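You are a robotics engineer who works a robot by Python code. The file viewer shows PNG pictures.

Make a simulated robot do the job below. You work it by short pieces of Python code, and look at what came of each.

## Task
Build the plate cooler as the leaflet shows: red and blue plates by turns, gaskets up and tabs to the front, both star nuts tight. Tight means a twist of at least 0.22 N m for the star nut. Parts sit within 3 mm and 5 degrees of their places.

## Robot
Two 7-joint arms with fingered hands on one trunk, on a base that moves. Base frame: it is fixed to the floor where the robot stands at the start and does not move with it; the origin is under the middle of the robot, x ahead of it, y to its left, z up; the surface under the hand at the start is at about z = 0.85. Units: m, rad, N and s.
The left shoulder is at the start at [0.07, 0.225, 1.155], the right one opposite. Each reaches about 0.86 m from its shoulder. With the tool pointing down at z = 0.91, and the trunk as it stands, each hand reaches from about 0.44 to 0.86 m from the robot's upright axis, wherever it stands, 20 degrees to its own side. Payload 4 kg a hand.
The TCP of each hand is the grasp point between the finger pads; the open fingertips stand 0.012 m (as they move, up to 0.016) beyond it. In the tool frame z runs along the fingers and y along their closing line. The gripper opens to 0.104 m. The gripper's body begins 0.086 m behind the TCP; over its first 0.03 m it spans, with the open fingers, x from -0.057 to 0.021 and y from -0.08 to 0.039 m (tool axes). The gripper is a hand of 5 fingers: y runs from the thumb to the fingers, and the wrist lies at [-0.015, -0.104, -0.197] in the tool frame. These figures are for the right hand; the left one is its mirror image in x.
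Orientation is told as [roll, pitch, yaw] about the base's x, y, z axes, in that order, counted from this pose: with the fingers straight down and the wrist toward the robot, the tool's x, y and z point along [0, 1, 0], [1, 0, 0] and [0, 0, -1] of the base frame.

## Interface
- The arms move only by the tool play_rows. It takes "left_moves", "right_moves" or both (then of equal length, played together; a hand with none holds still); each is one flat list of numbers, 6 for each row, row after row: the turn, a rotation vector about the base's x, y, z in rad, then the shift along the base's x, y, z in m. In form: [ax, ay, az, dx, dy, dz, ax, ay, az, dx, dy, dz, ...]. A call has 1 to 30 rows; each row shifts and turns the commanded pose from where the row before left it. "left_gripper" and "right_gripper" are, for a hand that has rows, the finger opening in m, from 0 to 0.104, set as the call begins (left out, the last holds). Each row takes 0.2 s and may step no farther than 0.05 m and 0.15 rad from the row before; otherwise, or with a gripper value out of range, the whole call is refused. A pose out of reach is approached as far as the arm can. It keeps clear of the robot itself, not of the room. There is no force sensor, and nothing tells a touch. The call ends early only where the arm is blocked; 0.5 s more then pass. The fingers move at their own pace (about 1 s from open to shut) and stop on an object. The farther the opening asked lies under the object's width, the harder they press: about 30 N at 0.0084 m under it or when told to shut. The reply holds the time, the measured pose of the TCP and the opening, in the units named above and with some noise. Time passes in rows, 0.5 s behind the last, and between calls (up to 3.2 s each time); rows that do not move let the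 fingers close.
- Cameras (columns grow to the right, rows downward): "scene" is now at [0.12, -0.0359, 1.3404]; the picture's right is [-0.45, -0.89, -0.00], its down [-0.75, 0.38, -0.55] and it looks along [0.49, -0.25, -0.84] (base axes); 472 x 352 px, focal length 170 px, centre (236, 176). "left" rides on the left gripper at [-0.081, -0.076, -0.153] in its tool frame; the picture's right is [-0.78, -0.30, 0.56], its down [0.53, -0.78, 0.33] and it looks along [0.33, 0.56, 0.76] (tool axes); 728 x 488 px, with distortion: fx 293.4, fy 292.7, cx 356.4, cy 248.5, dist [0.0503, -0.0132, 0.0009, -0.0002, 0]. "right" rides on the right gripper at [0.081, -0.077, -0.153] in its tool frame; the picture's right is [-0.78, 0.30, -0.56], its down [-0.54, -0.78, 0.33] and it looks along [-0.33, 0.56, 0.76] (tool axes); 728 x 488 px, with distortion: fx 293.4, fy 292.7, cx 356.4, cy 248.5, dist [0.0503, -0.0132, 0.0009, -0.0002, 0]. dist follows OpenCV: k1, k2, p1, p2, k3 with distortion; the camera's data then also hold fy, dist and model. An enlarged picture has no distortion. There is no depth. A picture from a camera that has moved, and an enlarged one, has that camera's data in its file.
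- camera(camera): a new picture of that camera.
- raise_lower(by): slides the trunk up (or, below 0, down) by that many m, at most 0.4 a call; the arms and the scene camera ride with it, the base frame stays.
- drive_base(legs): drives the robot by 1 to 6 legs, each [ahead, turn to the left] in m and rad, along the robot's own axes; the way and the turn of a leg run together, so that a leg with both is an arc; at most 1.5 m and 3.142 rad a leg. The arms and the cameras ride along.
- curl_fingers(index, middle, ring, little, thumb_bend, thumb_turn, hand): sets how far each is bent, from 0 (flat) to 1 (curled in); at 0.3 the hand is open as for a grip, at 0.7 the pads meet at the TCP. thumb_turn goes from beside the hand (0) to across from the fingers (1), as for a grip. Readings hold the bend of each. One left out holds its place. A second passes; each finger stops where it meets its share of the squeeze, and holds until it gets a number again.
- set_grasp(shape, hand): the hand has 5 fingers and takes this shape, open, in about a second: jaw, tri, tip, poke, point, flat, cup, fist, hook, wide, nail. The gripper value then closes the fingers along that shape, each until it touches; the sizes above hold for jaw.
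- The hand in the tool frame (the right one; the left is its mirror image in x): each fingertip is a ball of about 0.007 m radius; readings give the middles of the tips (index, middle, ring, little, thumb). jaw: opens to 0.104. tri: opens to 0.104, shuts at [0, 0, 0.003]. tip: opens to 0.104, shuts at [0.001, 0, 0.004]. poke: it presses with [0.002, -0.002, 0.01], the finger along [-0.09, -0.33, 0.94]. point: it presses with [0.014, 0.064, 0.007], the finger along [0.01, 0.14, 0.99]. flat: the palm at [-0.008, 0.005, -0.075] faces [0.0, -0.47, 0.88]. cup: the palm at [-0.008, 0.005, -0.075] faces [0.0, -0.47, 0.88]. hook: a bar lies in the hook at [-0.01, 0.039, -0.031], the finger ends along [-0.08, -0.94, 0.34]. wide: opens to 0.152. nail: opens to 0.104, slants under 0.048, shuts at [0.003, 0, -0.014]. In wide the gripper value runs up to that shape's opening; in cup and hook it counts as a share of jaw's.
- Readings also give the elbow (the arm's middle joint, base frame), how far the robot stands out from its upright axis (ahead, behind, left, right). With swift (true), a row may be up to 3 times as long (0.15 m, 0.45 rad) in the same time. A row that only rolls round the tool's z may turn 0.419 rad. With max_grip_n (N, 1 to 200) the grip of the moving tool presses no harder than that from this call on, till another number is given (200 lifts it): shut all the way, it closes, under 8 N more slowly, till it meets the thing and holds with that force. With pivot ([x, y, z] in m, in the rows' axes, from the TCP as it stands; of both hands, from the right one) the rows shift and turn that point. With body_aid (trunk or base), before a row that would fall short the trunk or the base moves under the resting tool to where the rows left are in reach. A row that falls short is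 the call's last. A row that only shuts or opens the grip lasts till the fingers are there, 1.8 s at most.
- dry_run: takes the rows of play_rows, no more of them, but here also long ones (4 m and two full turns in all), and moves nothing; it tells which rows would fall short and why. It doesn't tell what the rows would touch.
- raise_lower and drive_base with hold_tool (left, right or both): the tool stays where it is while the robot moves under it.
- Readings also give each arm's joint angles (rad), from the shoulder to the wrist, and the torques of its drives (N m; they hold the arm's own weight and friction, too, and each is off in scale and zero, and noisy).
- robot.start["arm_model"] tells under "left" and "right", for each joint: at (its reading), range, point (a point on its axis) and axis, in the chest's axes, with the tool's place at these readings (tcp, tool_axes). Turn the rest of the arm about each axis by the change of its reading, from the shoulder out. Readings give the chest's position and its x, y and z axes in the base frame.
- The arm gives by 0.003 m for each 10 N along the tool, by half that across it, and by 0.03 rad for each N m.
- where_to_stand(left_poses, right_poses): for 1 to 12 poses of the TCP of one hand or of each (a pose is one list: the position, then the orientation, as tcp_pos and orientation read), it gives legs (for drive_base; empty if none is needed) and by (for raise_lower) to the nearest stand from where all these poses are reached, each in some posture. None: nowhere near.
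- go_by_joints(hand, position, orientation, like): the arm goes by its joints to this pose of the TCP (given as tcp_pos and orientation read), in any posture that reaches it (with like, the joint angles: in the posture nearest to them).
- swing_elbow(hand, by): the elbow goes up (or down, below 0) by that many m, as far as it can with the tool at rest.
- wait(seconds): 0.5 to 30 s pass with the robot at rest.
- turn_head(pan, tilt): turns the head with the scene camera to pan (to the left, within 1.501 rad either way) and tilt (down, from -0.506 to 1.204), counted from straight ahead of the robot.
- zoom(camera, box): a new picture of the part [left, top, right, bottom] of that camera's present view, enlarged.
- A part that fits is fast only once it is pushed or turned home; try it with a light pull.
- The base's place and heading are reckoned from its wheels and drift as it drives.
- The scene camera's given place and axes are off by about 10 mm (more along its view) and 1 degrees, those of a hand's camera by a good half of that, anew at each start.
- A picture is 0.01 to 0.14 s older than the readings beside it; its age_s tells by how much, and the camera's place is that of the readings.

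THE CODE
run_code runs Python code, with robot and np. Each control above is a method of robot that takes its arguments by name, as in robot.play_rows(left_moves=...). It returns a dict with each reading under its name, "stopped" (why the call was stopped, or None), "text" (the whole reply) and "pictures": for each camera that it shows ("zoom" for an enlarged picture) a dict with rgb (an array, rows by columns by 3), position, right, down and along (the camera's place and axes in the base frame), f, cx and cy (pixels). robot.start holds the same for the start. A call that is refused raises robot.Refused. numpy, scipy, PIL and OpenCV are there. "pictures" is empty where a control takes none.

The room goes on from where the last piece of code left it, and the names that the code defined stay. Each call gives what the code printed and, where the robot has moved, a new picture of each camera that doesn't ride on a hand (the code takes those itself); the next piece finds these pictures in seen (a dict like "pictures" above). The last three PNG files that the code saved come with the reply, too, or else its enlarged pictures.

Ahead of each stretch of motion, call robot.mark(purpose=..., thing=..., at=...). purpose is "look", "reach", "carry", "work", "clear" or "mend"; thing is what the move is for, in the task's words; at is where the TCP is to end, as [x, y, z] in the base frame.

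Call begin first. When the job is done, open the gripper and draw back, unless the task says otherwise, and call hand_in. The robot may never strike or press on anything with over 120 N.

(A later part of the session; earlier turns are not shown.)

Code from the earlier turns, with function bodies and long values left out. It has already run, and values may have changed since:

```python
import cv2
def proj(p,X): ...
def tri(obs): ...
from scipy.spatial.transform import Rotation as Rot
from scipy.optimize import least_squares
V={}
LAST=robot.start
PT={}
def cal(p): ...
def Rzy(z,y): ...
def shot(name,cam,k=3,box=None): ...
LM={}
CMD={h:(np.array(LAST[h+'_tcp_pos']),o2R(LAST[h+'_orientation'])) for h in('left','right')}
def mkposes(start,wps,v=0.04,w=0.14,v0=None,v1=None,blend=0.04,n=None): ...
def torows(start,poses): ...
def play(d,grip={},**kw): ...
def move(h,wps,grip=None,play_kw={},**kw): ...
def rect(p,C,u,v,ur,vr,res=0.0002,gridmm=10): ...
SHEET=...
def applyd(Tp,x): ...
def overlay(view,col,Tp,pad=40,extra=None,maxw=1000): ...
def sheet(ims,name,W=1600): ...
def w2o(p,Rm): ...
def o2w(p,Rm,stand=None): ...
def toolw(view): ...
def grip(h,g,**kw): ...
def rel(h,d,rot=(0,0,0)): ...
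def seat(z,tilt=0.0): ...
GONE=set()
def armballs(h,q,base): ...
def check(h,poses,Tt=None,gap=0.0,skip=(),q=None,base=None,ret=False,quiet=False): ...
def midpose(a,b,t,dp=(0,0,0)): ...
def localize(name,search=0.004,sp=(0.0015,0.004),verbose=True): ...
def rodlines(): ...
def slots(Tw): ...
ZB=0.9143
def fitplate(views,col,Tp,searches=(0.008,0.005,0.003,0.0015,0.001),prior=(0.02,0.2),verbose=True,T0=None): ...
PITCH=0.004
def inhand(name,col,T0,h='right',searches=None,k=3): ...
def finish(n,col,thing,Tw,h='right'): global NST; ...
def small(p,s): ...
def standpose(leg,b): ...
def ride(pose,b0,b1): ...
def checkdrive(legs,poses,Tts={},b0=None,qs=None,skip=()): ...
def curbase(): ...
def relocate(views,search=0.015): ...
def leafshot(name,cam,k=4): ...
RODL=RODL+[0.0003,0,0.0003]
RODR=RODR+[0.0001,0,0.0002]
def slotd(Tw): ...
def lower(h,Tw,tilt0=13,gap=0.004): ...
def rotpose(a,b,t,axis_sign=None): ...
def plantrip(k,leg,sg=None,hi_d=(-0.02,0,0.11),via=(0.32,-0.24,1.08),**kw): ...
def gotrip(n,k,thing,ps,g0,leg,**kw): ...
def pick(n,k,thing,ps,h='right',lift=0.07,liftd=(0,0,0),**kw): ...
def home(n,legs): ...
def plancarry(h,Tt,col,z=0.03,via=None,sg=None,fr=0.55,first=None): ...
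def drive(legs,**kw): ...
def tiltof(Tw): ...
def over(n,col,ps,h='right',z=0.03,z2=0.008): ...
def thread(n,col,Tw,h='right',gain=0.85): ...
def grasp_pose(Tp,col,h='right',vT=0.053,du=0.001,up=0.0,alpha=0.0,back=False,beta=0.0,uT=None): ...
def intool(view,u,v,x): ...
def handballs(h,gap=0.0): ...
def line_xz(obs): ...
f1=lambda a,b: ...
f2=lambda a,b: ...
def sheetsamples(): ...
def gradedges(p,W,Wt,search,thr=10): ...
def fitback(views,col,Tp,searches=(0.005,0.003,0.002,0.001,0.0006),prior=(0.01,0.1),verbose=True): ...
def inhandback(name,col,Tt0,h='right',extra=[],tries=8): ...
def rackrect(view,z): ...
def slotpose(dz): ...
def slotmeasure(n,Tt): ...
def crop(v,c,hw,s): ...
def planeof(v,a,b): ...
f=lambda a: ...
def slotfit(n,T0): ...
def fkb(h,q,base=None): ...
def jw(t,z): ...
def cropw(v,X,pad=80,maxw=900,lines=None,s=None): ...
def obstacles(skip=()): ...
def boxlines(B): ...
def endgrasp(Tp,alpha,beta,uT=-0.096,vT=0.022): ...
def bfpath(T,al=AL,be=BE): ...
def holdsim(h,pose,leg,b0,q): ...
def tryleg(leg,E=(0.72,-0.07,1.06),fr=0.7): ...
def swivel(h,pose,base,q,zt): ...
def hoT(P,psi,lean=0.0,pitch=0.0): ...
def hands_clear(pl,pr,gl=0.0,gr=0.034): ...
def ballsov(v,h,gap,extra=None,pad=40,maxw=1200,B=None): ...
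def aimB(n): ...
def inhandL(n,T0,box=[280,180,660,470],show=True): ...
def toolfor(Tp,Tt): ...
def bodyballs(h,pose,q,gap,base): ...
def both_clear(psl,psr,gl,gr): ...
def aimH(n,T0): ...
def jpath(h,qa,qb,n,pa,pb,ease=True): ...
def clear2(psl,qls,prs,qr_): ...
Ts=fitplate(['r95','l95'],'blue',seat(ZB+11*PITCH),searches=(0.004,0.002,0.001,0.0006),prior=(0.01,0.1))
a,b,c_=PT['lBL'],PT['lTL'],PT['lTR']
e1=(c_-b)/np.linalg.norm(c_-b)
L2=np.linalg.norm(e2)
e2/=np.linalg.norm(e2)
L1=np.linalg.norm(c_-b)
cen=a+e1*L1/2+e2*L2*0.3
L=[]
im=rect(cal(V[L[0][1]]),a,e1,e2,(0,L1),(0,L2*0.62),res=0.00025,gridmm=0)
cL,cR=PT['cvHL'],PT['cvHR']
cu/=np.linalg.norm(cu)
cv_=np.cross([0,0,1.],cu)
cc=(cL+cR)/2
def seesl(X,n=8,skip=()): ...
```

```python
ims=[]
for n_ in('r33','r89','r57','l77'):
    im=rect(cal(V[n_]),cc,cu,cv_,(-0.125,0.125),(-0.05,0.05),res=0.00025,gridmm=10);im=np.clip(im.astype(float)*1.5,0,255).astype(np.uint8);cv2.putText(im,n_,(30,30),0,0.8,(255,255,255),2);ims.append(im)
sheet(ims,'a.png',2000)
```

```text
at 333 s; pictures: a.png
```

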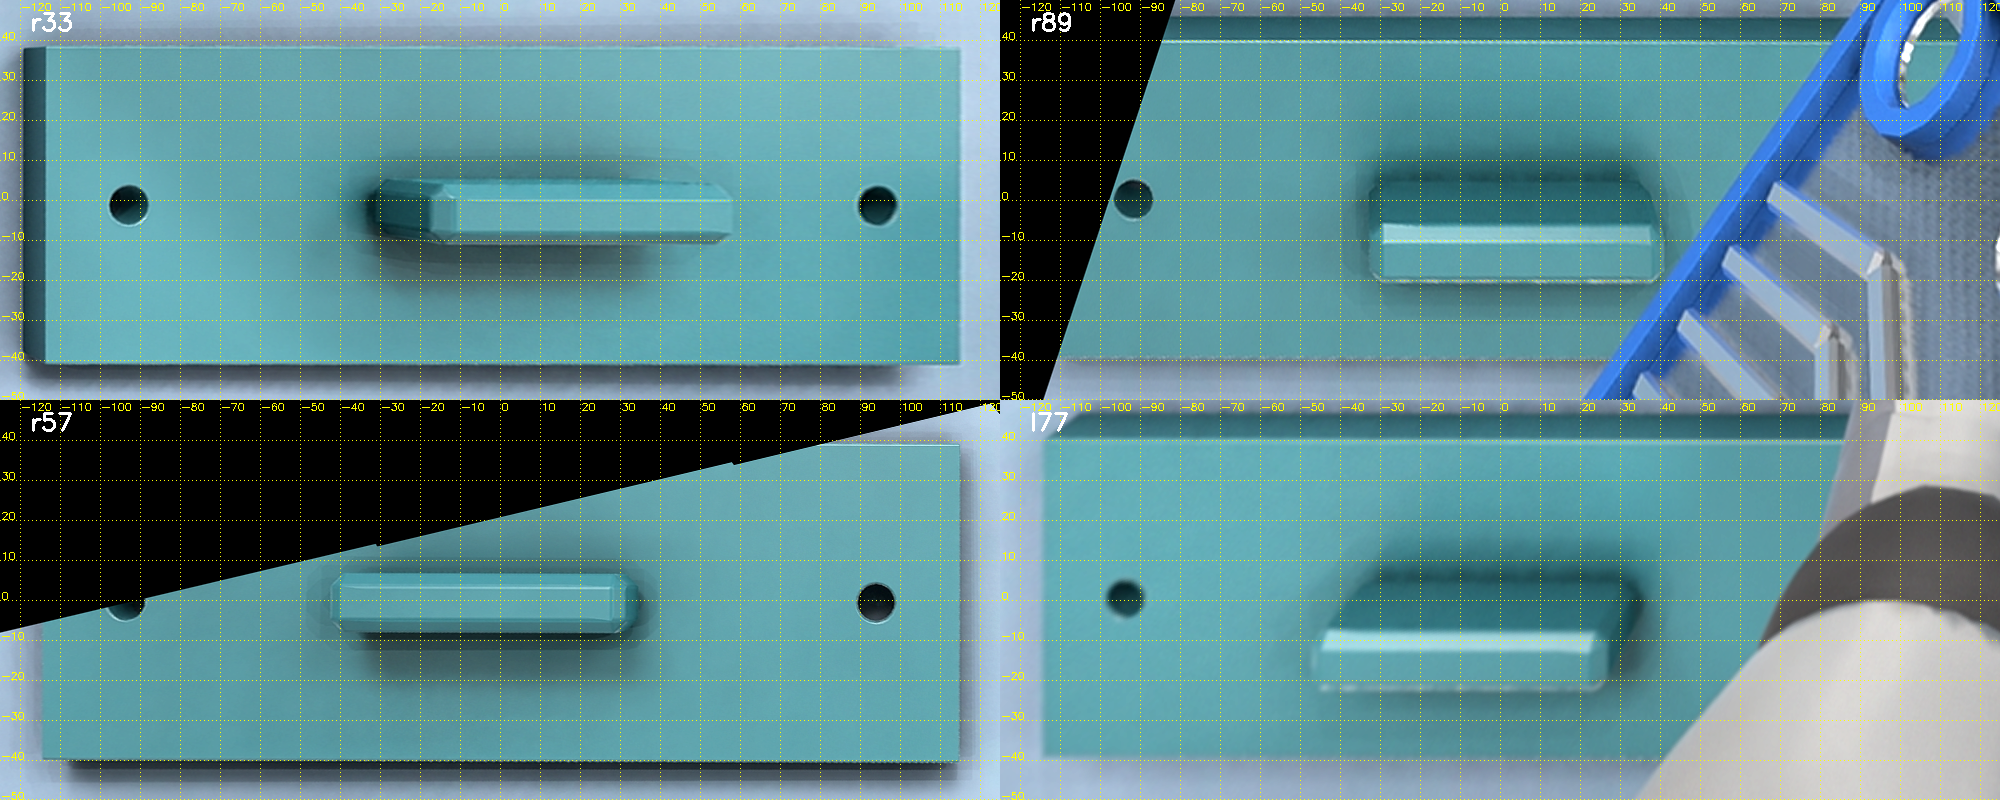

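```python
shot('s95','scene',6,[40,150,200,310]);localize('s95')
shot('l95t','left',4,[380,380,728,488]);V['l95t']['d']=V['l95']['d'].copy()
for l in seesl([[0.454,0.17,0.87],[0.36,0.17,0.87]],12):print(l)
XT=[[0.55,0.11,0.85],[0.55,0.24,0.85],[0.28,0.11,0.85],[0.28,0.24,0.85]]
sheet([cropw('s95',XT,10,1000),V['l95t']['rgb']],'a.png',2200)
```

```text
s95 marks 2 near ['cvHL', 'cvHR'] med px 0.06 d [-0.1  0.1  0.  -0.2 -0.3 -1.1]
(np.float64(3.46), 'l95t', [0.38, 0.23, 1.21])
(np.float64(2.24), 'r89', [0.38, 0.0, 1.23])
(np.float64(2.24), 'r88', [0.38, 0.0, 1.23])
(np.float64(2.22), 'r87', [0.38, -0.0, 1.23])
(np.float64(2.04), 'r86', [0.37, -0.0, 1.27])
(np.float64(1.73), 's0', [0.11, -0.03, 1.34])
(np.float64(1.65), 'r32', [0.51, -0.23, 1.22])
(np.float64(1.42), 's1', [-0.06, -0.04, 1.38])
(np.float64(1.41), 's95', [-0.05, -0.04, 1.39])
(np.float64(1.41), 'r73b', [0.33, -0.39, 1.15])
(np.float64(1.36), 'l1', [0.22, -0.26, 1.33])
(np.float64(1.01), 'r85', [0.2, -0.24, 1.24])
s95 origin [ 83 277] scale 1.7331
at 333 s; pictures: none, as the robot has not moved
```

```python
sheet([cropw('s95',XT,10,900),cropw('s0',XT,10,900),V['l95t']['rgb']],'a.png',1900)
sheet([cropw('r89',XT,10,1000),cropw('r86',XT,10,900)],'b.png',2000)
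```

```text
s95 origin [ 83 277] scale 1.5598
s0 origin [137 938] scale 1.4331
r89 origin [  0 510] scale 1.4306
r86 origin [  0 511] scale 1.3595
at 333 s; pictures: a.png, b.png
```

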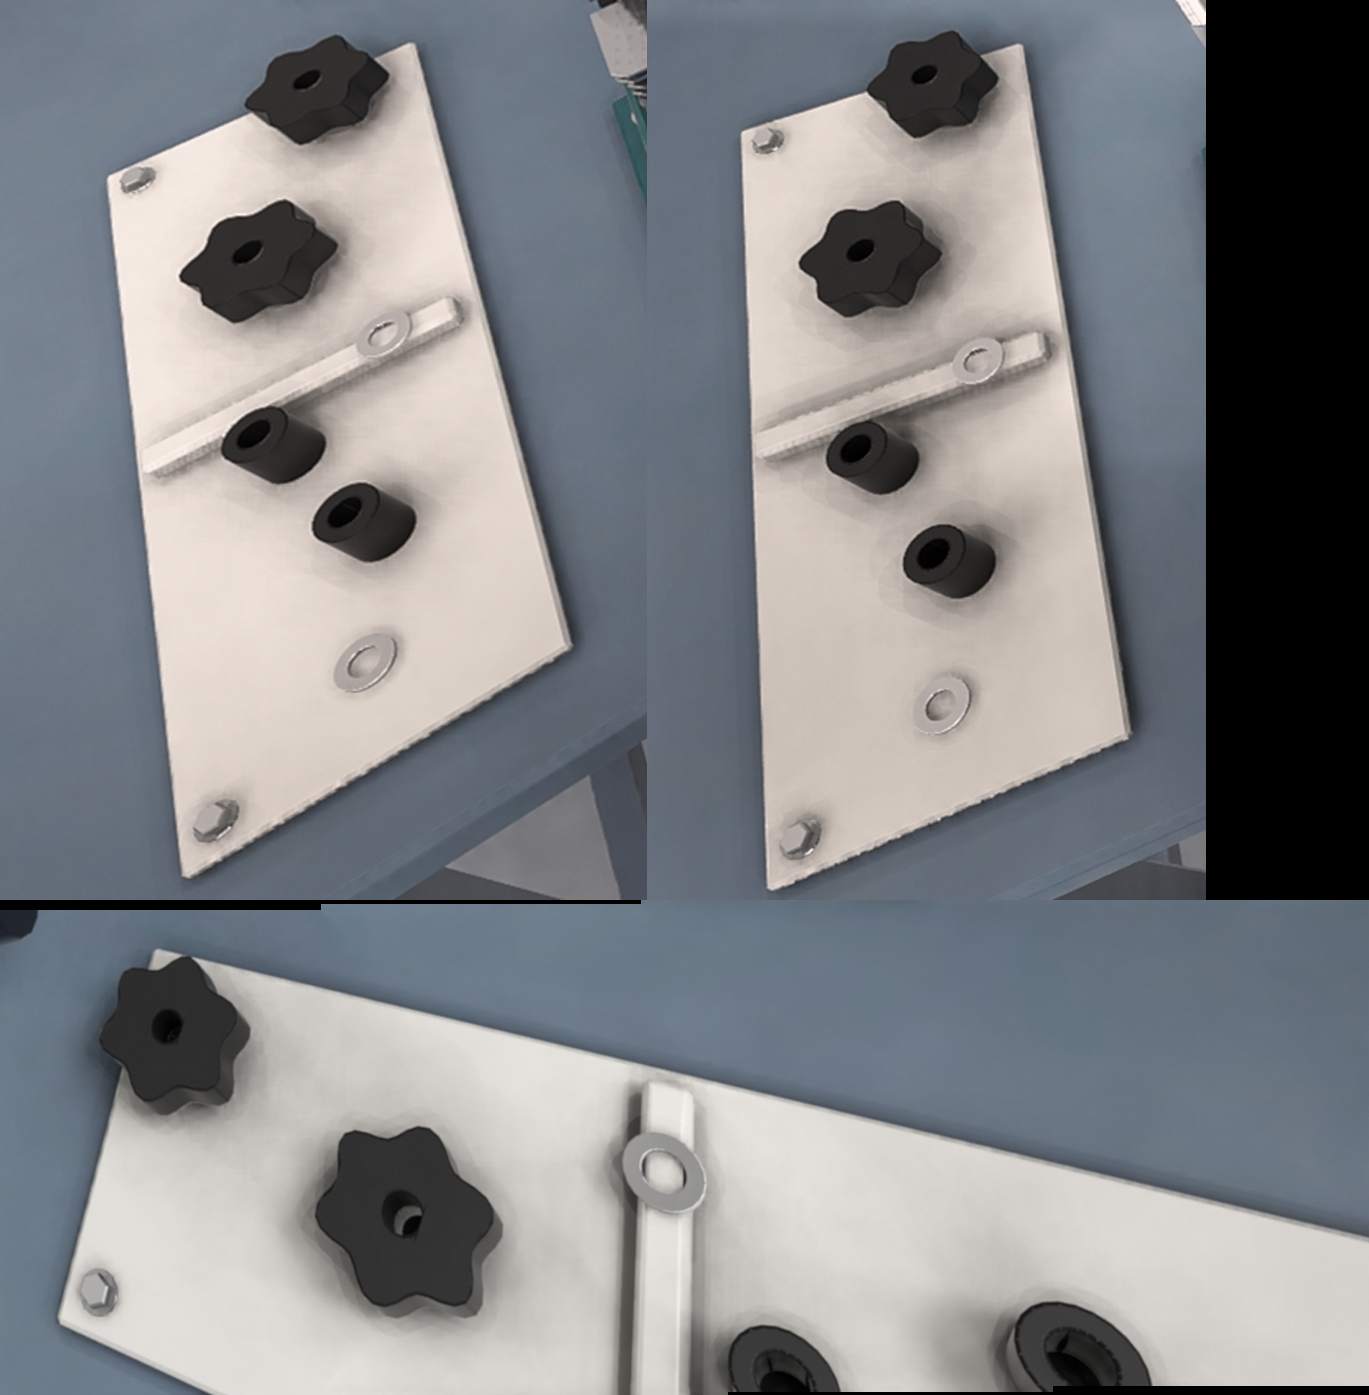

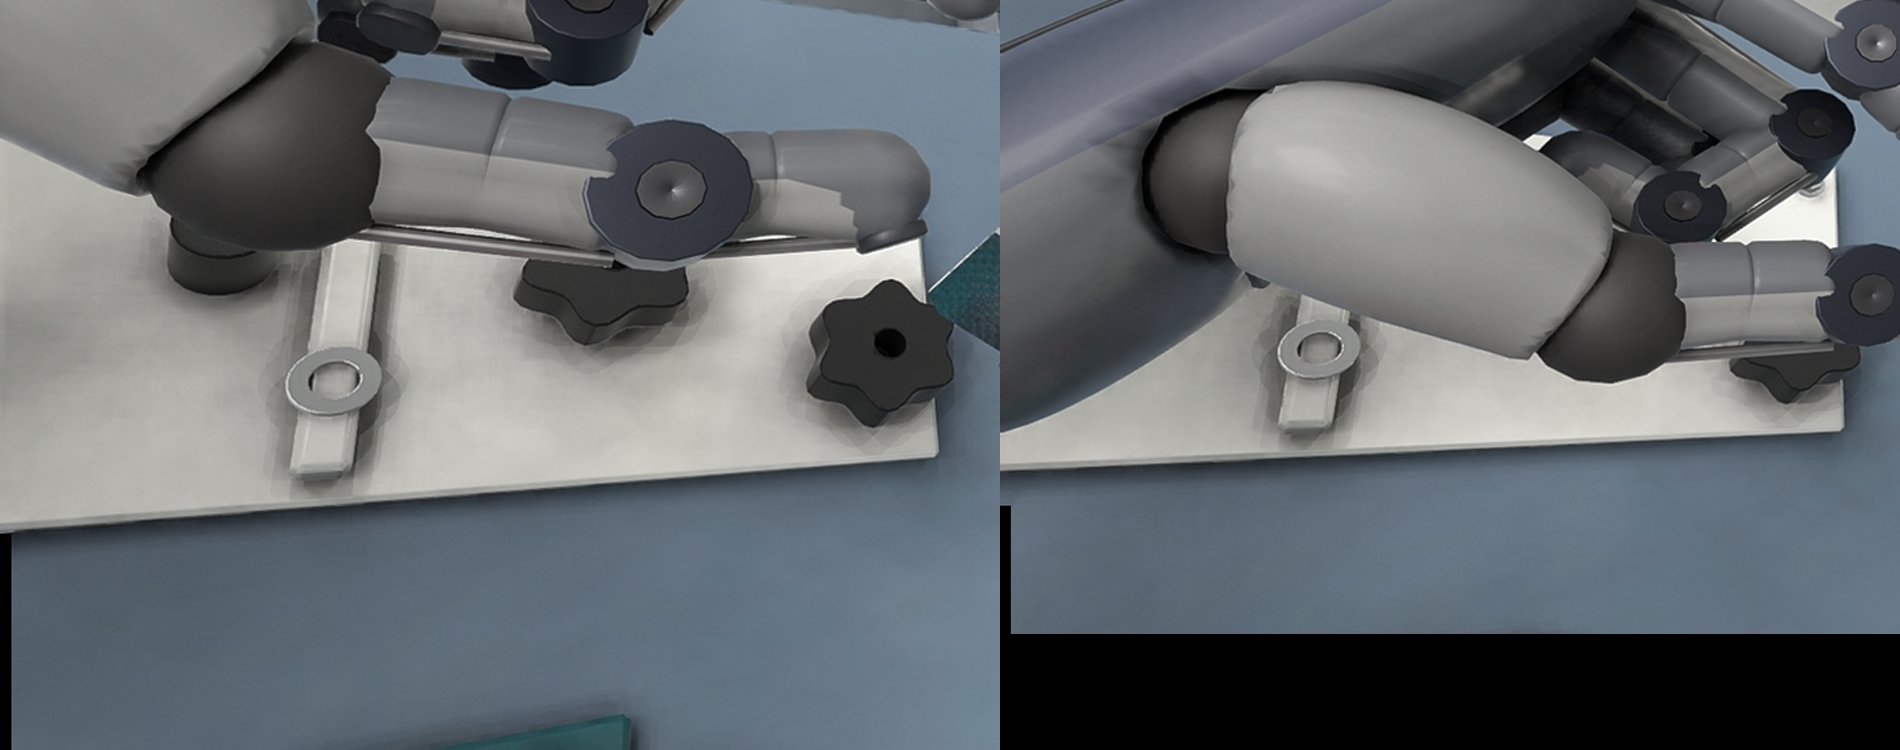

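```python
def cp(v,o,s,xy,off=(0,0)):return (cal(V[v]),o[0]+(xy[0]-off[0]+.5)/s-.5,o[1]+(xy[1]-off[1]+.5)/s-.5)
S95=lambda xy:cp('s95',(83,277),1.5598,xy);S0=lambda xy:cp('s0',(137,938),1.4331,xy,(647,0));L95=lambda xy:cp('l95t',(0,0),1,xy,(0,900));R89=lambda xy:cp('r89',(0,510),1.4306,xy)
obs={'nut1':[S95((307,80)),S0((924,75)),L95((166,1026)),R89((890,343))],'nut2':[S95((247,252)),S0((860,251)),L95((402,1212))],
'w1':[S95((384,335)),S0((978,360)),L95((664,1172)),R89((334,380))],'sl1':[S95((255,433)),S0((856,448)),L95((783,1375))],'sl2':[S95((345,512)),S0((934,554)),L95((1080,1358))],
'w2':[S95((365,662)),S0((942,704))],'tb1':[S95((135,179)),S0((765,139)),L95((97,1291))],'tb2':[S95((213,818)),S0((797,837))],
'tc1':[S95((413,44)),S0((1021,45)),L95((157,950)),R89((937,456))],'tc2':[S95((108,176)),S0((742,131)),L95((60,1321))],'tc3':[S95((186,878)),S0((768,888))],'tc4':[S95((572,646)),S0((1130,736))]}
TP={}
for k,o in obs.items():
    X,e=tri(o);TP[k]=X;print(k,np.round(X,4),np.round(np.array(e)*1e3,1))
ex=np.array([1.,0,0]);ey=np.array([0,1.,0])
ims=[rect(cal(V['l95t']),TP[k],ex,ey,(-0.025,0.025),(-0.025,0.025),res=0.0001,gridmm=5) for k in('nut1','nut2','w1')]+[rect(cal(V['s0']),TP[k],ex,ey,(-0.025,0.025),(-0.025,0.025),res=0.0001,gridmm=5) for k in('sl1','sl2','w2')]
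sheet([np.clip(255*(i/255.)**0.6,0,255).astype(np.uint8) for i in ims],'a.png',1600)
```

```text
nut1 [0.5175 0.1407 0.875 ] [0.5 0.4 0.1 0.9]
nut2 [0.4537 0.1703 0.8751] [0.  0.1 0.1]
w1 [0.4027 0.1469 0.8629] [0.5 0.5 0.3 1. ]
sl1 [0.3832 0.1808 0.8744] [0.2 0.2 0.2]
sl2 [0.3385 0.165  0.8738] [0.2 0.2 0.2]
w2 [0.3012 0.1784 0.8537] [0.2 0.2]
tb1 [0.531  0.2032 0.8559] [0.2 0.3 0.1]
tb2 [0.2826 0.2194 0.8561] [0. 0.]
tc1 [0.5345 0.1137 0.8524] [0.4 0.3 0.4 1. ]
tc2 [0.5408 0.2117 0.8533] [0.3 0.3 0.6]
tc3 [0.275  0.2312 0.8496] [0.2 0.2]
tc4 [0.2663 0.1305 0.8531] [0.1 0.1]
at 333 s; pictures: a.png
```

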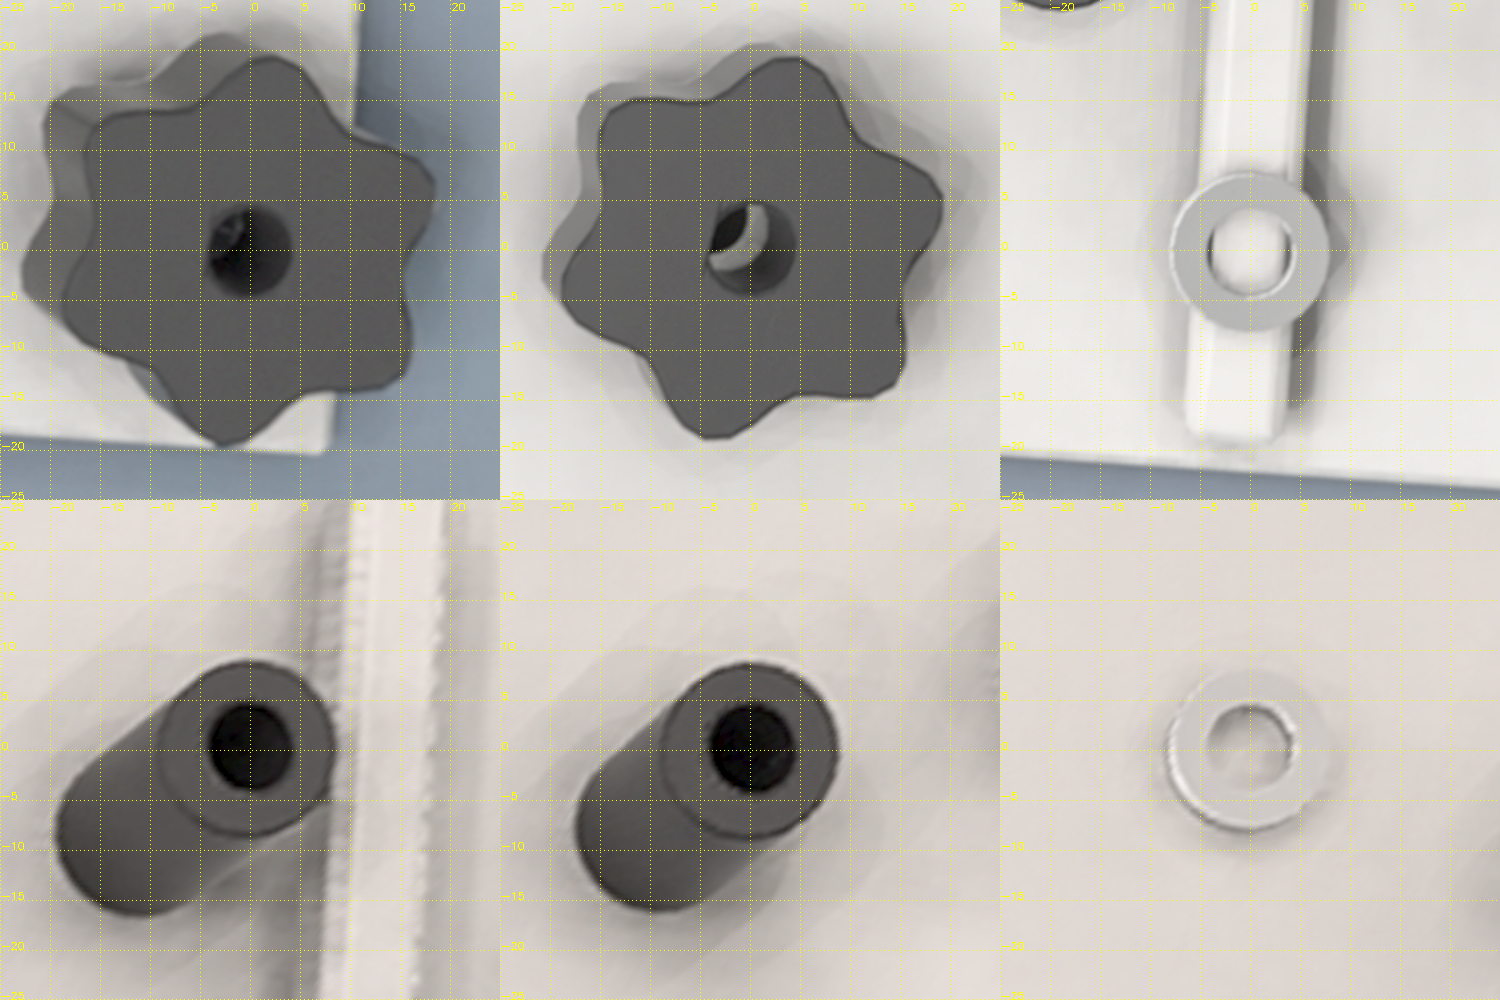

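```python
from scipy.ndimage import map_coordinates, gaussian_filter, gaussian_filter1d
CV=dict(a=0.114,b=0.0395,t=0.010,hu=0.094,hr=0.00485)
def covsamples():
    """points, tangents, side on which the teal lies (object frame: origin on the top face), kind, face normal for visibility"""
    a,b,t,hu,hr=[CV[k] for k in('a','b','t','hu','hr')];S=[]
    for sg in(1,-1):
        for x in np.arange(-a+0.004,a-0.003,0.003):
            S.append(([x,sg*b,0],[1,0,0],[0,-sg,0],0,[0,sg,0]));S.append(([x,sg*b,-t],[1,0,0],[0,0,1],1,[0,sg,0]))
        for y in np.arange(-b+0.003,b-0.002,0.002):
            S.append(([sg*a,y,0],[0,1,0],[-sg,0,0],0,[sg,0,0]));S.append(([sg*a,y,-t],[0,1,0],[0,0,1],1,[sg,0,0]))
        for th in np.arange(0,2*np.pi,np.pi/14):
            c,s=np.cos(th),np.sin(th);S.append(([sg*hu+hr*c,hr*s,0],[-s,c,0],[c,s,0],2,[0,0,1]))
    return [np.array([s[i] for s in S],float) for i in range(5)]
def fimg(p):
    if 'fi' not in p:p['fi']=np.stack([gaussian_filter(p['rgb'][...,c].astype(np.float32),0.8) for c in range(3)])
    return p['fi']
def profile(p,q,n,L):
    s=np.arange(-L,L+0.01,0.5);xy=q[:,None,:]+s[None,:,None]*n[:,None,:];F=fimg(p)
    return s,np.stack([map_coordinates(F[c],[xy[...,1],xy[...,0]],order=1,mode='constant',cval=0) for c in range(3)],-1)
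def teal(c):return (c[...,1]-c[...,0]>0.22*c[...,1])&(np.abs(c[...,2]-c[...,1])<0.13*c[...,1]+3)&(c[...,1]>18)
def covedges(p,T,search,pv):
    P,Tg,In,kind,N=covsamples();Rm,t=T;X=P@Rm.T+t;vd=p['position']-X;dist=np.linalg.norm(vd,axis=1);face=((N@Rm.T)*vd).sum(1)/dist
    ok=np.where(kind==1,face>0.12,True)&((X-p['position'])@p['along']>0.03)
    q=proj(p,X);H_,W_=p['rgb'].shape[:2];ok&=(q[:,0]>12)&(q[:,1]>12)&(q[:,0]<W_-12)&(q[:,1]<H_-12);i=np.where(ok)[0]
    if not len(i):return i,q[i],q[i]
    tg=proj(p,X[i]+Tg[i]@Rm.T*0.001)-q[i];tg/=np.linalg.norm(tg,axis=1)[:,None];n=np.c_[-tg[:,1],tg[:,0]]
    sgn=np.sign(((proj(p,X[i]+In[i]@Rm.T*0.001)-q[i])*n).sum(1));n*=sgn[:,None]
    ppm=p['f']/dist[i];L=int(np.ceil(search*ppm.max()))+6;s,C=profile(pv,q[i],n,L)
    G=np.linalg.norm(gaussian_filter1d(C,1.5,axis=1,order=1),axis=2)*2;tl=teal(C);tin=np.zeros_like(tl);tin[:,:-6]=tl[:,6:]
    G=G*(np.abs(s)[None]<=search*ppm[:,None]+0.5)*tin*np.exp(-0.5*(s[None]/(search*ppm[:,None]+1))**2)
    j=np.clip(G.argmax(1),1,len(s)-2);k=np.arange(len(i));g0,g1,g2=G[k,j-1],G[k,j],G[k,j+1];good=(g1>2.5)&(g0>0)&(g2>0)
    off=s[j]+0.5*0.5*(g0-g2)/np.where(good,g0-2*g1+g2-1e-6,1)
    return i[good],(q[i]+off[:,None]*n)[good],n[good]
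def fitcover(views,T,searches=(0.003,0.002,0.001,0.0006),prior=(0.01,0.1),verbose=True):
    ps=[cal(V[v]) for v in views];P=covsamples()[0];T0=T
    def rho(z):
        r=np.array([np.log1p(z),1/(1+z),-1/(1+z)**2]);r[0,-6:]=z[-6:];r[1,-6:]=1;r[2,-6:]=0;return r
    for s in searches:
        E=[covedges(p,T,s,V[v]) for p,v in zip(ps,views)];sc=max(0.00012,s/8)
        def res(x):
            Rm,t=applyd(T,x);r=[((proj(p,P[i]@Rm.T+t)-q)*n).sum(1)*np.linalg.norm(P[i]@Rm.T+t-p['position'],axis=1)/p['f']/sc for p,(i,q,n) in zip(ps,E) if len(i)]
            return np.concatenate(r+[(t-T0[1])/prior[0],Rot.from_matrix(Rm@T0[0].T).as_rotvec()/prior[1]])
        o=least_squares(res,np.zeros(6),loss=rho,x_scale=[1e-3]*3+[1e-2]*3);T=applyd(T,o.x)
    r=o.fun[:-6]*sc*1e3;inl=int((np.abs(r)<0.3).sum())
    if verbose:print('cover n',[len(e[0]) for e in E],'med mm %.2f'%np.median(np.abs(r)),'inl',inl,'c',T[1],'u',T[0][:,0],'n',T[0][:,2])
    return T,inl
def covlines(T):
    a,b,t,hu,hr=[CV[k] for k in('a','b','t','hu','hr')];th=np.linspace(0,2*np.pi,25)
    L=[np.array([[a,b,z],[-a,b,z],[-a,-b,z],[a,-b,z],[a,b,z]]) for z in(0,-t)]+[np.c_[sg*hu+hr*np.cos(th),hr*np.sin(th),0*th] for sg in(1,-1)]
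    return [l@T[0].T+T[1] for l in L]
def covov(v,T,extra=[],pad=60,maxw=1000):
    L=covlines(T);return cropw(v,np.vstack(L[:2]),pad,maxw,L+extra)
TC=(np.stack([cu,cv_,[0,0,1.]],1),cc.copy())
for vs in(['r33'],['r57'],['l77'],['r89'],['r33','l77','r89']):T_,s=fitcover(vs,TC,prior=(0.002,0.01))
sheet([covov('r33',T_,maxw=900),covov('l77',T_,maxw=900)],'a.png',1900)
```

```text
cover n [313] med mm 0.04 inl 246 c [0.6249 0.0186 0.8632] u [ 0.0827  0.9966 -0.0047] n [0.001  0.0046 1.    ]
cover n [160] med mm 0.04 inl 145 c [0.6244 0.0202 0.8634] u [0.0838 0.9965 0.0041] n [-0.0073 -0.0035  1.    ]
cover n [243] med mm 0.05 inl 232 c [0.6189 0.026  0.8681] u [ 0.0887  0.996  -0.0083] n [0.0131 0.0072 0.9999]
cover n [174] med mm 0.03 inl 170 c [0.6175 0.0238 0.8715] u [ 0.0832  0.9965 -0.0006] n [ 0.0298 -0.0019  0.9996]
cover n [197, 186, 175] med mm 0.12 inl 360 c [0.6249 0.0214 0.8595] u [0.0816 0.9967 0.0042] n [-0.0234 -0.0023  0.9997]
r33 origin [662  27] scale 1.5126
l77 origin [884 704] scale 1.6334
at 333 s; pictures: a.png
```

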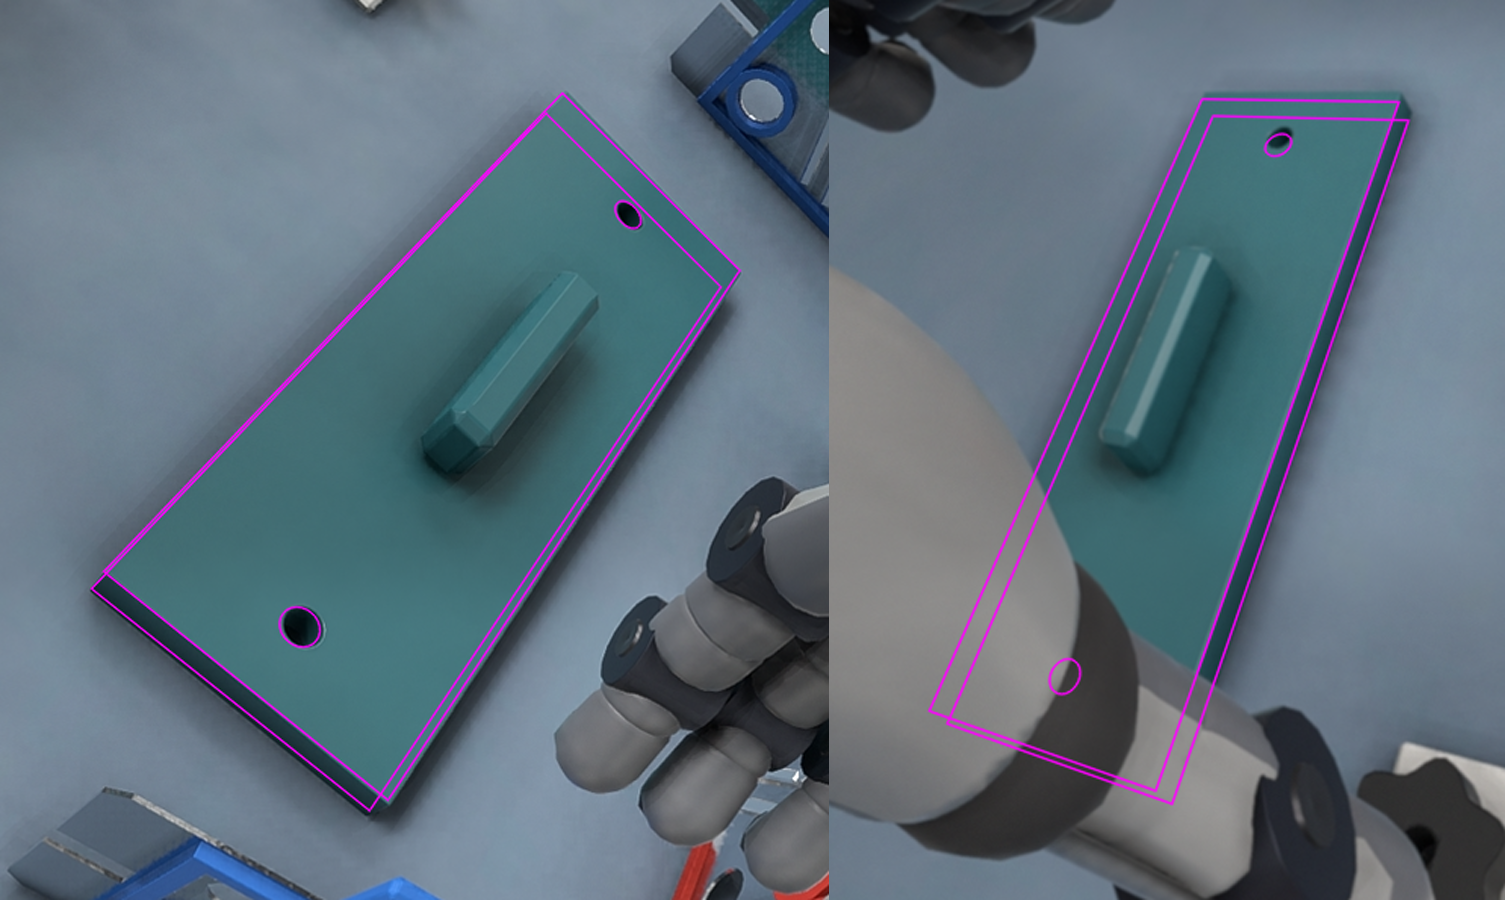

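```python
def fitdims(views):
    out=[]
    for v in views:
        p=cal(V[v]);T,s=fitcover([v],TC,prior=(0.002,0.002),verbose=False);i,q,n=covedges(p,T,0.0012,V[v]);P,Tg,In,kind,N=covsamples();out.append((p,T,i,q,n))
    def res(x):
        da,db,dt,dr=x[:4];Pn=P.copy();e=kind<2
        Pn[e]+=N[e]*[da,db,0];Pn[kind==1,2]-=dt;Pn[kind==2]+=In[kind==2]*dr;r=[]
        for j,(p,T,i,q,n) in enumerate(out):
            d=x[4+6*j:10+6*j];Rm,t=applyd(T,d);X=Pn[i]@Rm.T+t
            r.append(((proj(p,X)-q)*n).sum(1)*np.linalg.norm(X-p['position'],axis=1)/p['f']/0.0001);r.append(Rm[:2,2]/0.003);r.append([(t[2]-0.8615)/0.002])
        return np.concatenate(r)
    o=least_squares(res,np.zeros(4+6*len(views)),loss='soft_l1',x_scale=1e-3);print(np.round(o.x[:4]*1e3,2),np.median(np.abs(o.fun)),[np.round(applyd(T,o.x[4+6*j:10+6*j])[1],4) for j,(p,T,*_) in enumerate(out)])
    for k,d in zip(('a','b','t','hr'),o.x[:4]):CV[k]+=d
for it in range(2):fitdims(['r33','r33b','r57','l77','r89','r32'])
print(CV)
for vs in(['r33'],['r57'],['l77'],['r89'],['r33','l77','r89']):T_,s=fitcover(vs,TC,prior=(0.002,0.01))
```

```text
[ 0.8   0.32  1.21 -0.11] 0.42883348839658847 [array([0.6253, 0.0205, 0.8611]), array([0.6253, 0.0204, 0.8617]), array([0.6244, 0.0196, 0.8608]), array([0.6248, 0.0179, 0.8592]), array([0.6251, 0.0217, 0.8594]), array([0.6239, 0.0196, 0.8616])]
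[0.08 0.02 0.11 0.01] 0.42186238960177325 [array([0.6253, 0.0207, 0.8609]), array([0.6254, 0.0206, 0.8616]), array([0.6244, 0.0196, 0.8606]), array([0.6249, 0.0178, 0.859 ]), array([0.6254, 0.0216, 0.8589]), array([0.6239, 0.0197, 0.8614])]
{'a': np.float64(0.11488179126035485), 'b': np.float64(0.03984171879442581), 't': np.float64(0.01131722182716643), 'hu': 0.094, 'hr': np.float64(0.004746050273095169)}
cover n [320] med mm 0.04 inl 316 c [0.6253 0.0206 0.861 ] u [ 0.0826  0.9966 -0.0037] n [0.0014 0.0036 1.    ]
cover n [173] med mm 0.04 inl 170 c [0.6244 0.0196 0.8606] u [0.0841 0.9965 0.0021] n [-0.0066 -0.0016  1.    ]
cover n [250] med mm 0.05 inl 244 c [0.625  0.0176 0.8589] u [0.0792 0.9968 0.0057] n [-0.012  -0.0047  0.9999]
cover n [178] med mm 0.02 inl 178 c [0.6255 0.0216 0.8587] u [ 0.0844  0.9964 -0.0031] n [-0.009   0.0039  1.    ]
cover n [320, 187, 177] med mm 0.08 inl 605 c [0.6253 0.0219 0.8591] u [0.0818 0.9966 0.003 ] n [-0.0101 -0.0022  0.9999]
at 333 s; pictures: none, as the robot has not moved
```

```python
CV.update(a=0.115,b=0.04,t=0.0115,hr=0.00475)
TC=(np.stack([cu,cv_,[0,0,1.]],1),np.array([0.6245,0.0197,0.8618]))
def covgrasp(T,up=0.0):
    u,v,n=T[0].T;return T[1]+n*(0.0135+up),Rzy(-n,-v)
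def campose(h,pose):
    s=1 if h=='right' else -1;Rc=np.array([[-0.78,0.30*s,-0.56*s],[-0.54*s,-0.78,0.33],[-0.33*s,0.56,0.76]]).T;U,_,Vt=np.linalg.svd(Rc);Rc=U@Vt
    return pose[0]+pose[1]@[0.081*s,-0.077,-0.153],pose[1]@Rc
def seen_from(h,pose,X,balls):
    o,Rc=campose(h,pose);out=[]
    for x in X:
        c=Rc.T@(x-o);d=(x-o)/np.linalg.norm(x-o);s=(balls[:,:3]-o)@d;m=(s>0.03)&(s<np.linalg.norm(x-o)-0.012)
        cl_=(np.linalg.norm(np.cross(balls[m,:3]-o,d),axis=1)-balls[m,3]).min() if m.any() else 1
        out.append((int(364+293*c[0]/c[2]),int(244+293*c[1]/c[2]),round(cl_*1e3),round(np.linalg.norm(x-o),2)))
    return np.round(o,3),out
def wballs(h,pose,gap):
    B=handballs(h,gap)[:-5];return np.c_[B[:,:3]@pose[1].T+pose[0],B[:,3]]
cr=o2w(*CMD['right']);print(seen_from('right',cr,[RODR,RODL],wballs('right',cr,0.011)))
S0_=seat(0);CSEAT=lambda zb:(np.stack([S0_[0][:,0],S0_[0][:,1],[0,0,1.]],1),np.array([S0_[1][0],S0_[1][1],zb+CV['t']]))
print(CSEAT(0.9623))
for yaw,pit,d in[(0.4,0.0,(-0.06,0,0.01)),(0.5,0.15,(-0.06,0.0,0.02)),(0.6,0.15,(-0.06,-0.03,0.02)),(0.6,0.3,(-0.05,-0.03,0.02))]:
    Rm=Rot.from_rotvec([0,0,yaw]).as_matrix()@Rot.from_rotvec([0,pit,0]).as_matrix()@cr[1];pose=(cr[0]+d,Rm)
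    print(yaw,pit,seen_from('right',pose,[RODR,RODL,RODL+[0,0.02,0.02]],wballs('right',pose,0.011)));check('right',mkposes(CMD['right'],[w2o(*pose)]),None,gap=0.011)
```

```text
(array([ 0.169, -0.195,  1.093]), [(224, 341, 53, np.float64(0.24)), (409, 411, 4, np.float64(0.33))])
(array([[ 0.0653, -0.9979,  0.    ],
       [ 0.9979,  0.0653,  0.    ],
       [ 0.    ,  0.    ,  1.    ]]), array([ 0.3938, -0.0679,  0.9738]))
0.4 0.0 (array([ 0.154, -0.239,  1.103]), [(145, 314, 69, np.float64(0.26)), (298, 399, 33, np.float64(0.37)), (305, 425, 34, np.float64(0.38))])
rows 5 near: [('hand', 'tabs-1', 35, 0)]
  ik err max 0.0000 margin 0.05 q end [ 1.58  0.66 -1.79  2.46 -2.38  1.12  1.35]
0.5 0.15 (array([ 0.183, -0.239,  1.131]), [(125, 308, 70, np.float64(0.25)), (275, 416, 41, np.float64(0.36)), (282, 445, 40, np.float64(0.37))])
rows 6 near: [('hand', 'tabs-1', 33, 0)]
  ik err max 0.0000 margin 0.13 q end [ 1.68  0.66 -1.75  2.39 -2.02  1.08  1.11]
0.6 0.15 (array([ 0.196, -0.274,  1.131]), [(148, 320, 69, np.float64(0.25)), (270, 423, 42, np.float64(0.38)), (275, 451, 40, np.float64(0.39))])
rows 7 near: [('hand', 'tabs-1', 31, 0)]
  ik err max 0.0000 margin 0.14 q end [ 1.65  0.82 -1.71  2.37 -1.91  1.03  0.81]
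0.6 0.3 (array([ 0.223, -0.263,  1.147]), [(148, 335, 60, np.float64(0.24)), (272, 457, 40, np.float64(0.37)), (279, 490, 39, np.float64(0.38))])
rows 7 near: [('hand', 'tabs-1', 30, 0)]
  ik err max 0.0000 margin 0.22 q end [ 1.72  0.72 -1.71  2.26 -1.71  1.13  0.74]
at 333 s; pictures: none, as the robot has not moved
```

```python
Rm=Rot.from_rotvec([0,0,0.5]).as_matrix()@Rot.from_rotvec([0,0.15,0]).as_matrix()@cr[1];OBSR=w2o(cr[0]+[-0.055,-0.005,0.02],Rm)
cl=CMD['left'];g=w2o(*covgrasp(TC));pre=w2o(*covgrasp(TC,0.04))
psl=mkposes(cl,[(np.array([0.6,0.08,0.99]),midpose(cl,g,0.8)[1]),pre],blend=0.08)
psr=mkposes(CMD['right'],[OBSR],v=0.02,w=0.08);psr=psr+[psr[-1]]*(len(psl)-len(psr))
qg=check('left',psl+[g],None,gap=0.04,skip=('cover','covh'));check('right',psr,None,gap=0.011)
hov=w2o(*covgrasp(CSEAT(RODL[2]+0.025)));fin=w2o(*covgrasp(CSEAT(0.9623)))
psc=mkposes(g,[(g[0]+[-0.01,0,0.08],g[1]),(np.array([0.52,-0.01,1.07]),hov[1]),hov,fin],blend=0.06)
_c=CMD['right'];CMD['right']=OBSR
w_,qs=check('left',psc,None,gap=0.014,skip=('cover','covh'),q=qg,ret=True);CMD['right']=_c
for q_,e in qs[::3]:print(np.round(q_,2),np.round(armballs('left',q_,curbase())[0,:3],2))
print(robot.dry_run(left_moves=torows(cl,psl+[g]+psc[1::2]).ravel().tolist())['text'].split('\n')[0])
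```

```text
rows 11 near: [('hand', 'table', 14, 10)]
  ik err max 0.0000 margin 0.81 q end [ 1.18  0.41 -1.16  0.95  0.69 -1.07  0.8 ]
rows 10 near: [('hand', 'tabs-1', 29, 0)]
  ik err max 0.0000 margin 0.14 q end [ 1.59  0.69 -1.65  2.37 -2.01  1.14  1.04]
rows 13 near: [('hand', 'stack', 14, 12), ('hand', 'tabs-1', 32, 12), ('hand', 'tabs1', 34, 12), ('hand', 'table', 38, 0), ('hand', 'rodL', 41, 12)]
  ik err max 0.0000 margin 0.33 q end [ 1.59  0.5  -1.63  1.87  0.93 -1.55  1.63]
[ 1.2   0.43 -1.15  1.01  0.7  -1.13  0.8 ] [0.28 0.26 1.09]
[ 1.32  0.5  -1.14  1.28  0.76 -1.39  0.91] [0.29 0.28 1.13]
[ 1.48  0.5  -1.23  1.54  0.87 -1.61  1.13] [0.29 0.28 1.18]
[ 1.6   0.5  -1.45  1.84  0.98 -1.68  1.51] [0.29 0.28 1.21]
[ 1.59  0.5  -1.63  1.87  0.93 -1.55  1.63] [0.29 0.28 1.2 ]
every row is in reach
at 333 s; pictures: scene
```

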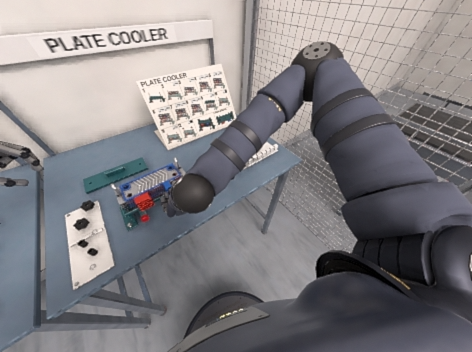

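```python
robot.mark(purpose='reach',thing='cover',at=g[0].tolist())
play({'left':psl,'right':psr},{'left':0.04})
shot('l96','left',3,[280,60,728,488]);localize('l96')
T_,s=fitcover(['l96'],TC,searches=(0.004,0.003,0.002,0.001,0.0006),prior=(np.array([0.004,0.004,0.001]),np.array([0.003,0.003,0.01])))
tl=toolw('l96');gp=covgrasp(T_);d=gp[0]-tl[0];print('to go',d*1e3,np.degrees(Rot.from_matrix(gp[1]@tl[1].T).as_rotvec()))
gC=w2o(o2w(*CMD['left'])[0]+d,covgrasp((Rot.from_rotvec([0,0,np.arctan2(-T_[0][0,0],T_[0][1,0])+np.pi/2]).as_matrix(),T_[1]))[1]);print(gC[1]-g[1])
shot('r96','right',3,[0,100,480,488]);localize('r96')
sheet([covov('l96',T_,maxw=900),cropw('r96',[RODL,RODR,RODR-[0,0,0.12]],250,900,rodlines())],'a.png',1900)
```

```text
left rows 10 p [0.6275 0.0435 0.9141] err [ 2.9 -1.  -1.2] [ 0.001 -0.     0.   ] gap 0.0416 q [1.203, 0.422, -1.08, 1.009, 0.679, -1.168, 0.766]
right rows 10 p [ 0.248  -0.0976  1.0106] err [-1.6  0.7  2. ] [ 0.002 -0.006 -0.002] gap 0.011 q [2.1, 0.543, -2.155, 2.386, -2.014, 0.735, 1.299]
["left joints allow a turn about the tool's z of: [1.047, -0.873]", "right joints allow a turn about the tool's z of: [3.84, -1.92]"]
l96 marks 1 near ['cvHR'] med px 0.03 d [-0.9 -0.1  0.5  0.1 -1.5 -0. ]
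cover n [268] med mm 0.03 inl 264 c [0.6254 0.0195 0.8595] u [0.0851 0.9964 0.0062] n [ 0.0096 -0.007   0.9999]
to go [ -0.3626   1.1002 -41.4538] [ 0.3673  0.6884 -0.4026]
[[ 0.004  -0.0002  0.    ]
 [-0.0002 -0.004   0.    ]
 [ 0.      0.      0.    ]]
r96 marks 1 near ['cvHL'] med px 0.04 d [ 0.3  0.2  0.  -0.9  1.2 -1. ]
l96 origin [  0 337] scale 0.8272
r96 origin [98 93] scale 0.8491
at 336 s; pictures: scene, a.png
```

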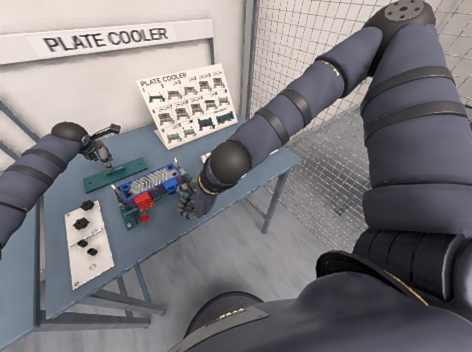

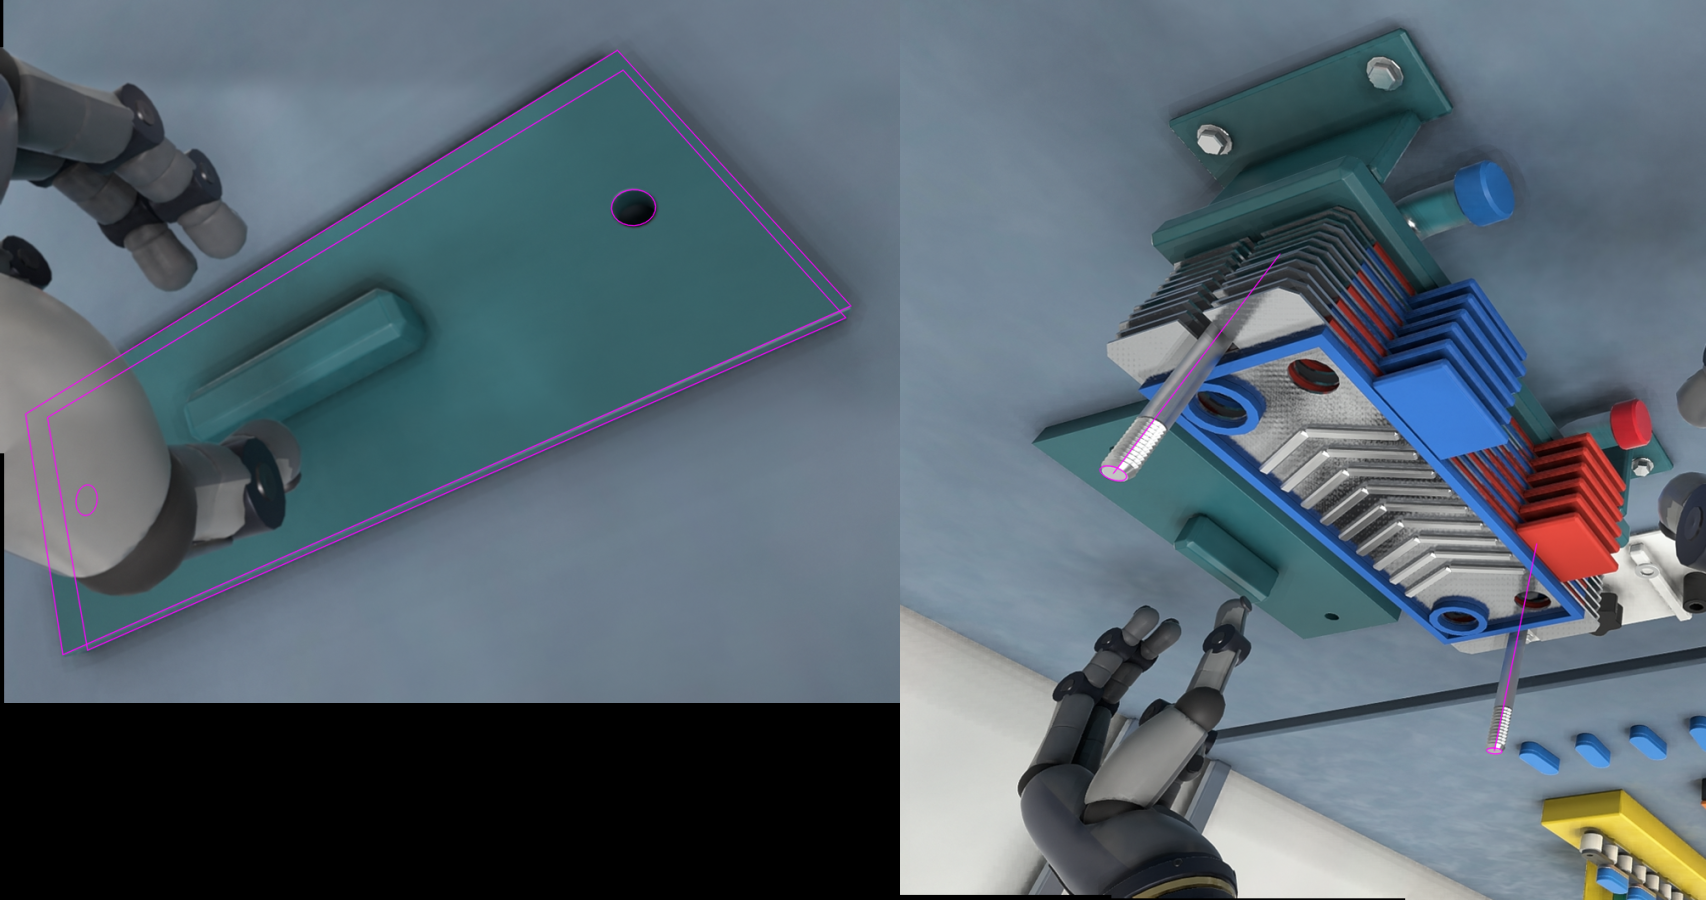

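```python
gC=(gC[0]+[0,0,0.001],gC[1])
move('left',[(gC[0]+[0,0,0.02],gC[1]),gC],v=0.02,blend=0.01)
grip('left',0.0)
GONE.add('cover')
for k in('cvHL','cvHR','cvRR'):
    LM.pop(k,None)
robot.mark(purpose='carry',thing='cover',at=fin[0].tolist())
move('left',[rel('left',[-0.004,0,0.035])],v=0.02,v0=0.006,v1=0.015)
gp=covgrasp(TC);TtC=(gp[1].T@TC[0],gp[1].T@(TC[1]-gp[0]));TC0=TtC
def covinhand(n,TtC):
    a='l%s'%n;shot(a,'left',3,[250,60,728,488]);tl=toolw(a)
    T_,s=fitcover([a],(tl[1]@TtC[0],tl[0]+tl[1]@TtC[1]),searches=(0.006,0.005,0.004,0.003,0.002,0.001,0.0006))
    Tt=(tl[1].T@T_[0],tl[1].T@(T_[1]-tl[0]));print('TCP in cover',-Tt[0].T@Tt[1]*1e3,'rot',np.round(np.degrees(Rot.from_matrix(TC0[0].T@Tt[0]).as_rotvec()),2),LAST['left_fingertips'])
    sheet([covov(a,T_,maxw=1000)],'a.png');return Tt,T_
TtC,TwC=covinhand(97,TtC);print(type(LM),[k for k in PT if k[:2]!='_L'],LAST['left_joint torques'])
```

```text
left rows 3 p [0.6243 0.0451 0.8732] err [ 0.1 -0.5 -1.6] [ 0.001 -0.002  0.004] gap 0.0416 q [1.157, 0.41, -1.114, 0.962, 0.661, -1.082, 0.787]
["left joints allow a turn about the tool's z of: [1.047, -0.873]"]
left rows 1 p [0.6244 0.0451 0.8734] err [ 0.2 -0.5 -1.4] [ 0.001 -0.     0.004] gap 0.0111 q [1.157, 0.41, -1.114, 0.962, 0.661, -1.082, 0.787]
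["left joints allow a turn about the tool's z of: [1.047, -0.873]"]
tips [[-0.0097, 0.0098, 0.0042], [0.008, 0.0104, 0.003], [0.0246, -0.0066, -0.0562], [0.0364, -0.0076, -0.063], [-0.0001, -0.0132, 0.0023]] bend [0.68, 0.68, 0.96, 0.97, 0.65, 1.0]
left rows 3 p [0.6199 0.0468 0.91  ] err [-0.3  1.2  0.2] [-0.001  0.     0.004] gap 0.0075 q [1.189, 0.445, -1.091, 1.054, 0.675, -1.173, 0.792]
["left joints allow a turn about the tool's z of: [1.047, -1.047]"]
cover n [261] med mm 0.06 inl 234 c [0.6191 0.0209 0.8967] u [ 0.1139  0.9931 -0.0293] n [0.0928 0.0188 0.9955]
TCP in cover [-1.9397  0.1449 13.91  ] rot [ 5.33  1.63 -2.06] [[-0.0085, 0.0101, 0.0033], [0.0091, 0.0107, 0.0033], [0.0254, -0.0037, -0.0661], [0.0365, -0.0058, -0.0702], [0.0021, -0.0123, 0.002]]
l97 origin [  0 241] scale 0.8203
<class 'dict'> ['lBL', 'lTL', 'lTR', 'cvHR', 'cvRR', 'bRF', 'pRR', 'pRF', 'pLR', 'rodR', 'rk1', 'rk2', 'rk3', 'nut2', 'lFoot', 'bRR', 'lBR', 'bLF', 'cvHL', 'pLF', 'rodL', 'nut1', 'tr1', 'tr2', 'bLR'] [19.94, 2.14, 9.39, 3.71, -0.59, 0.66, 0.06]
at 340 s; pictures: scene, a.png
```

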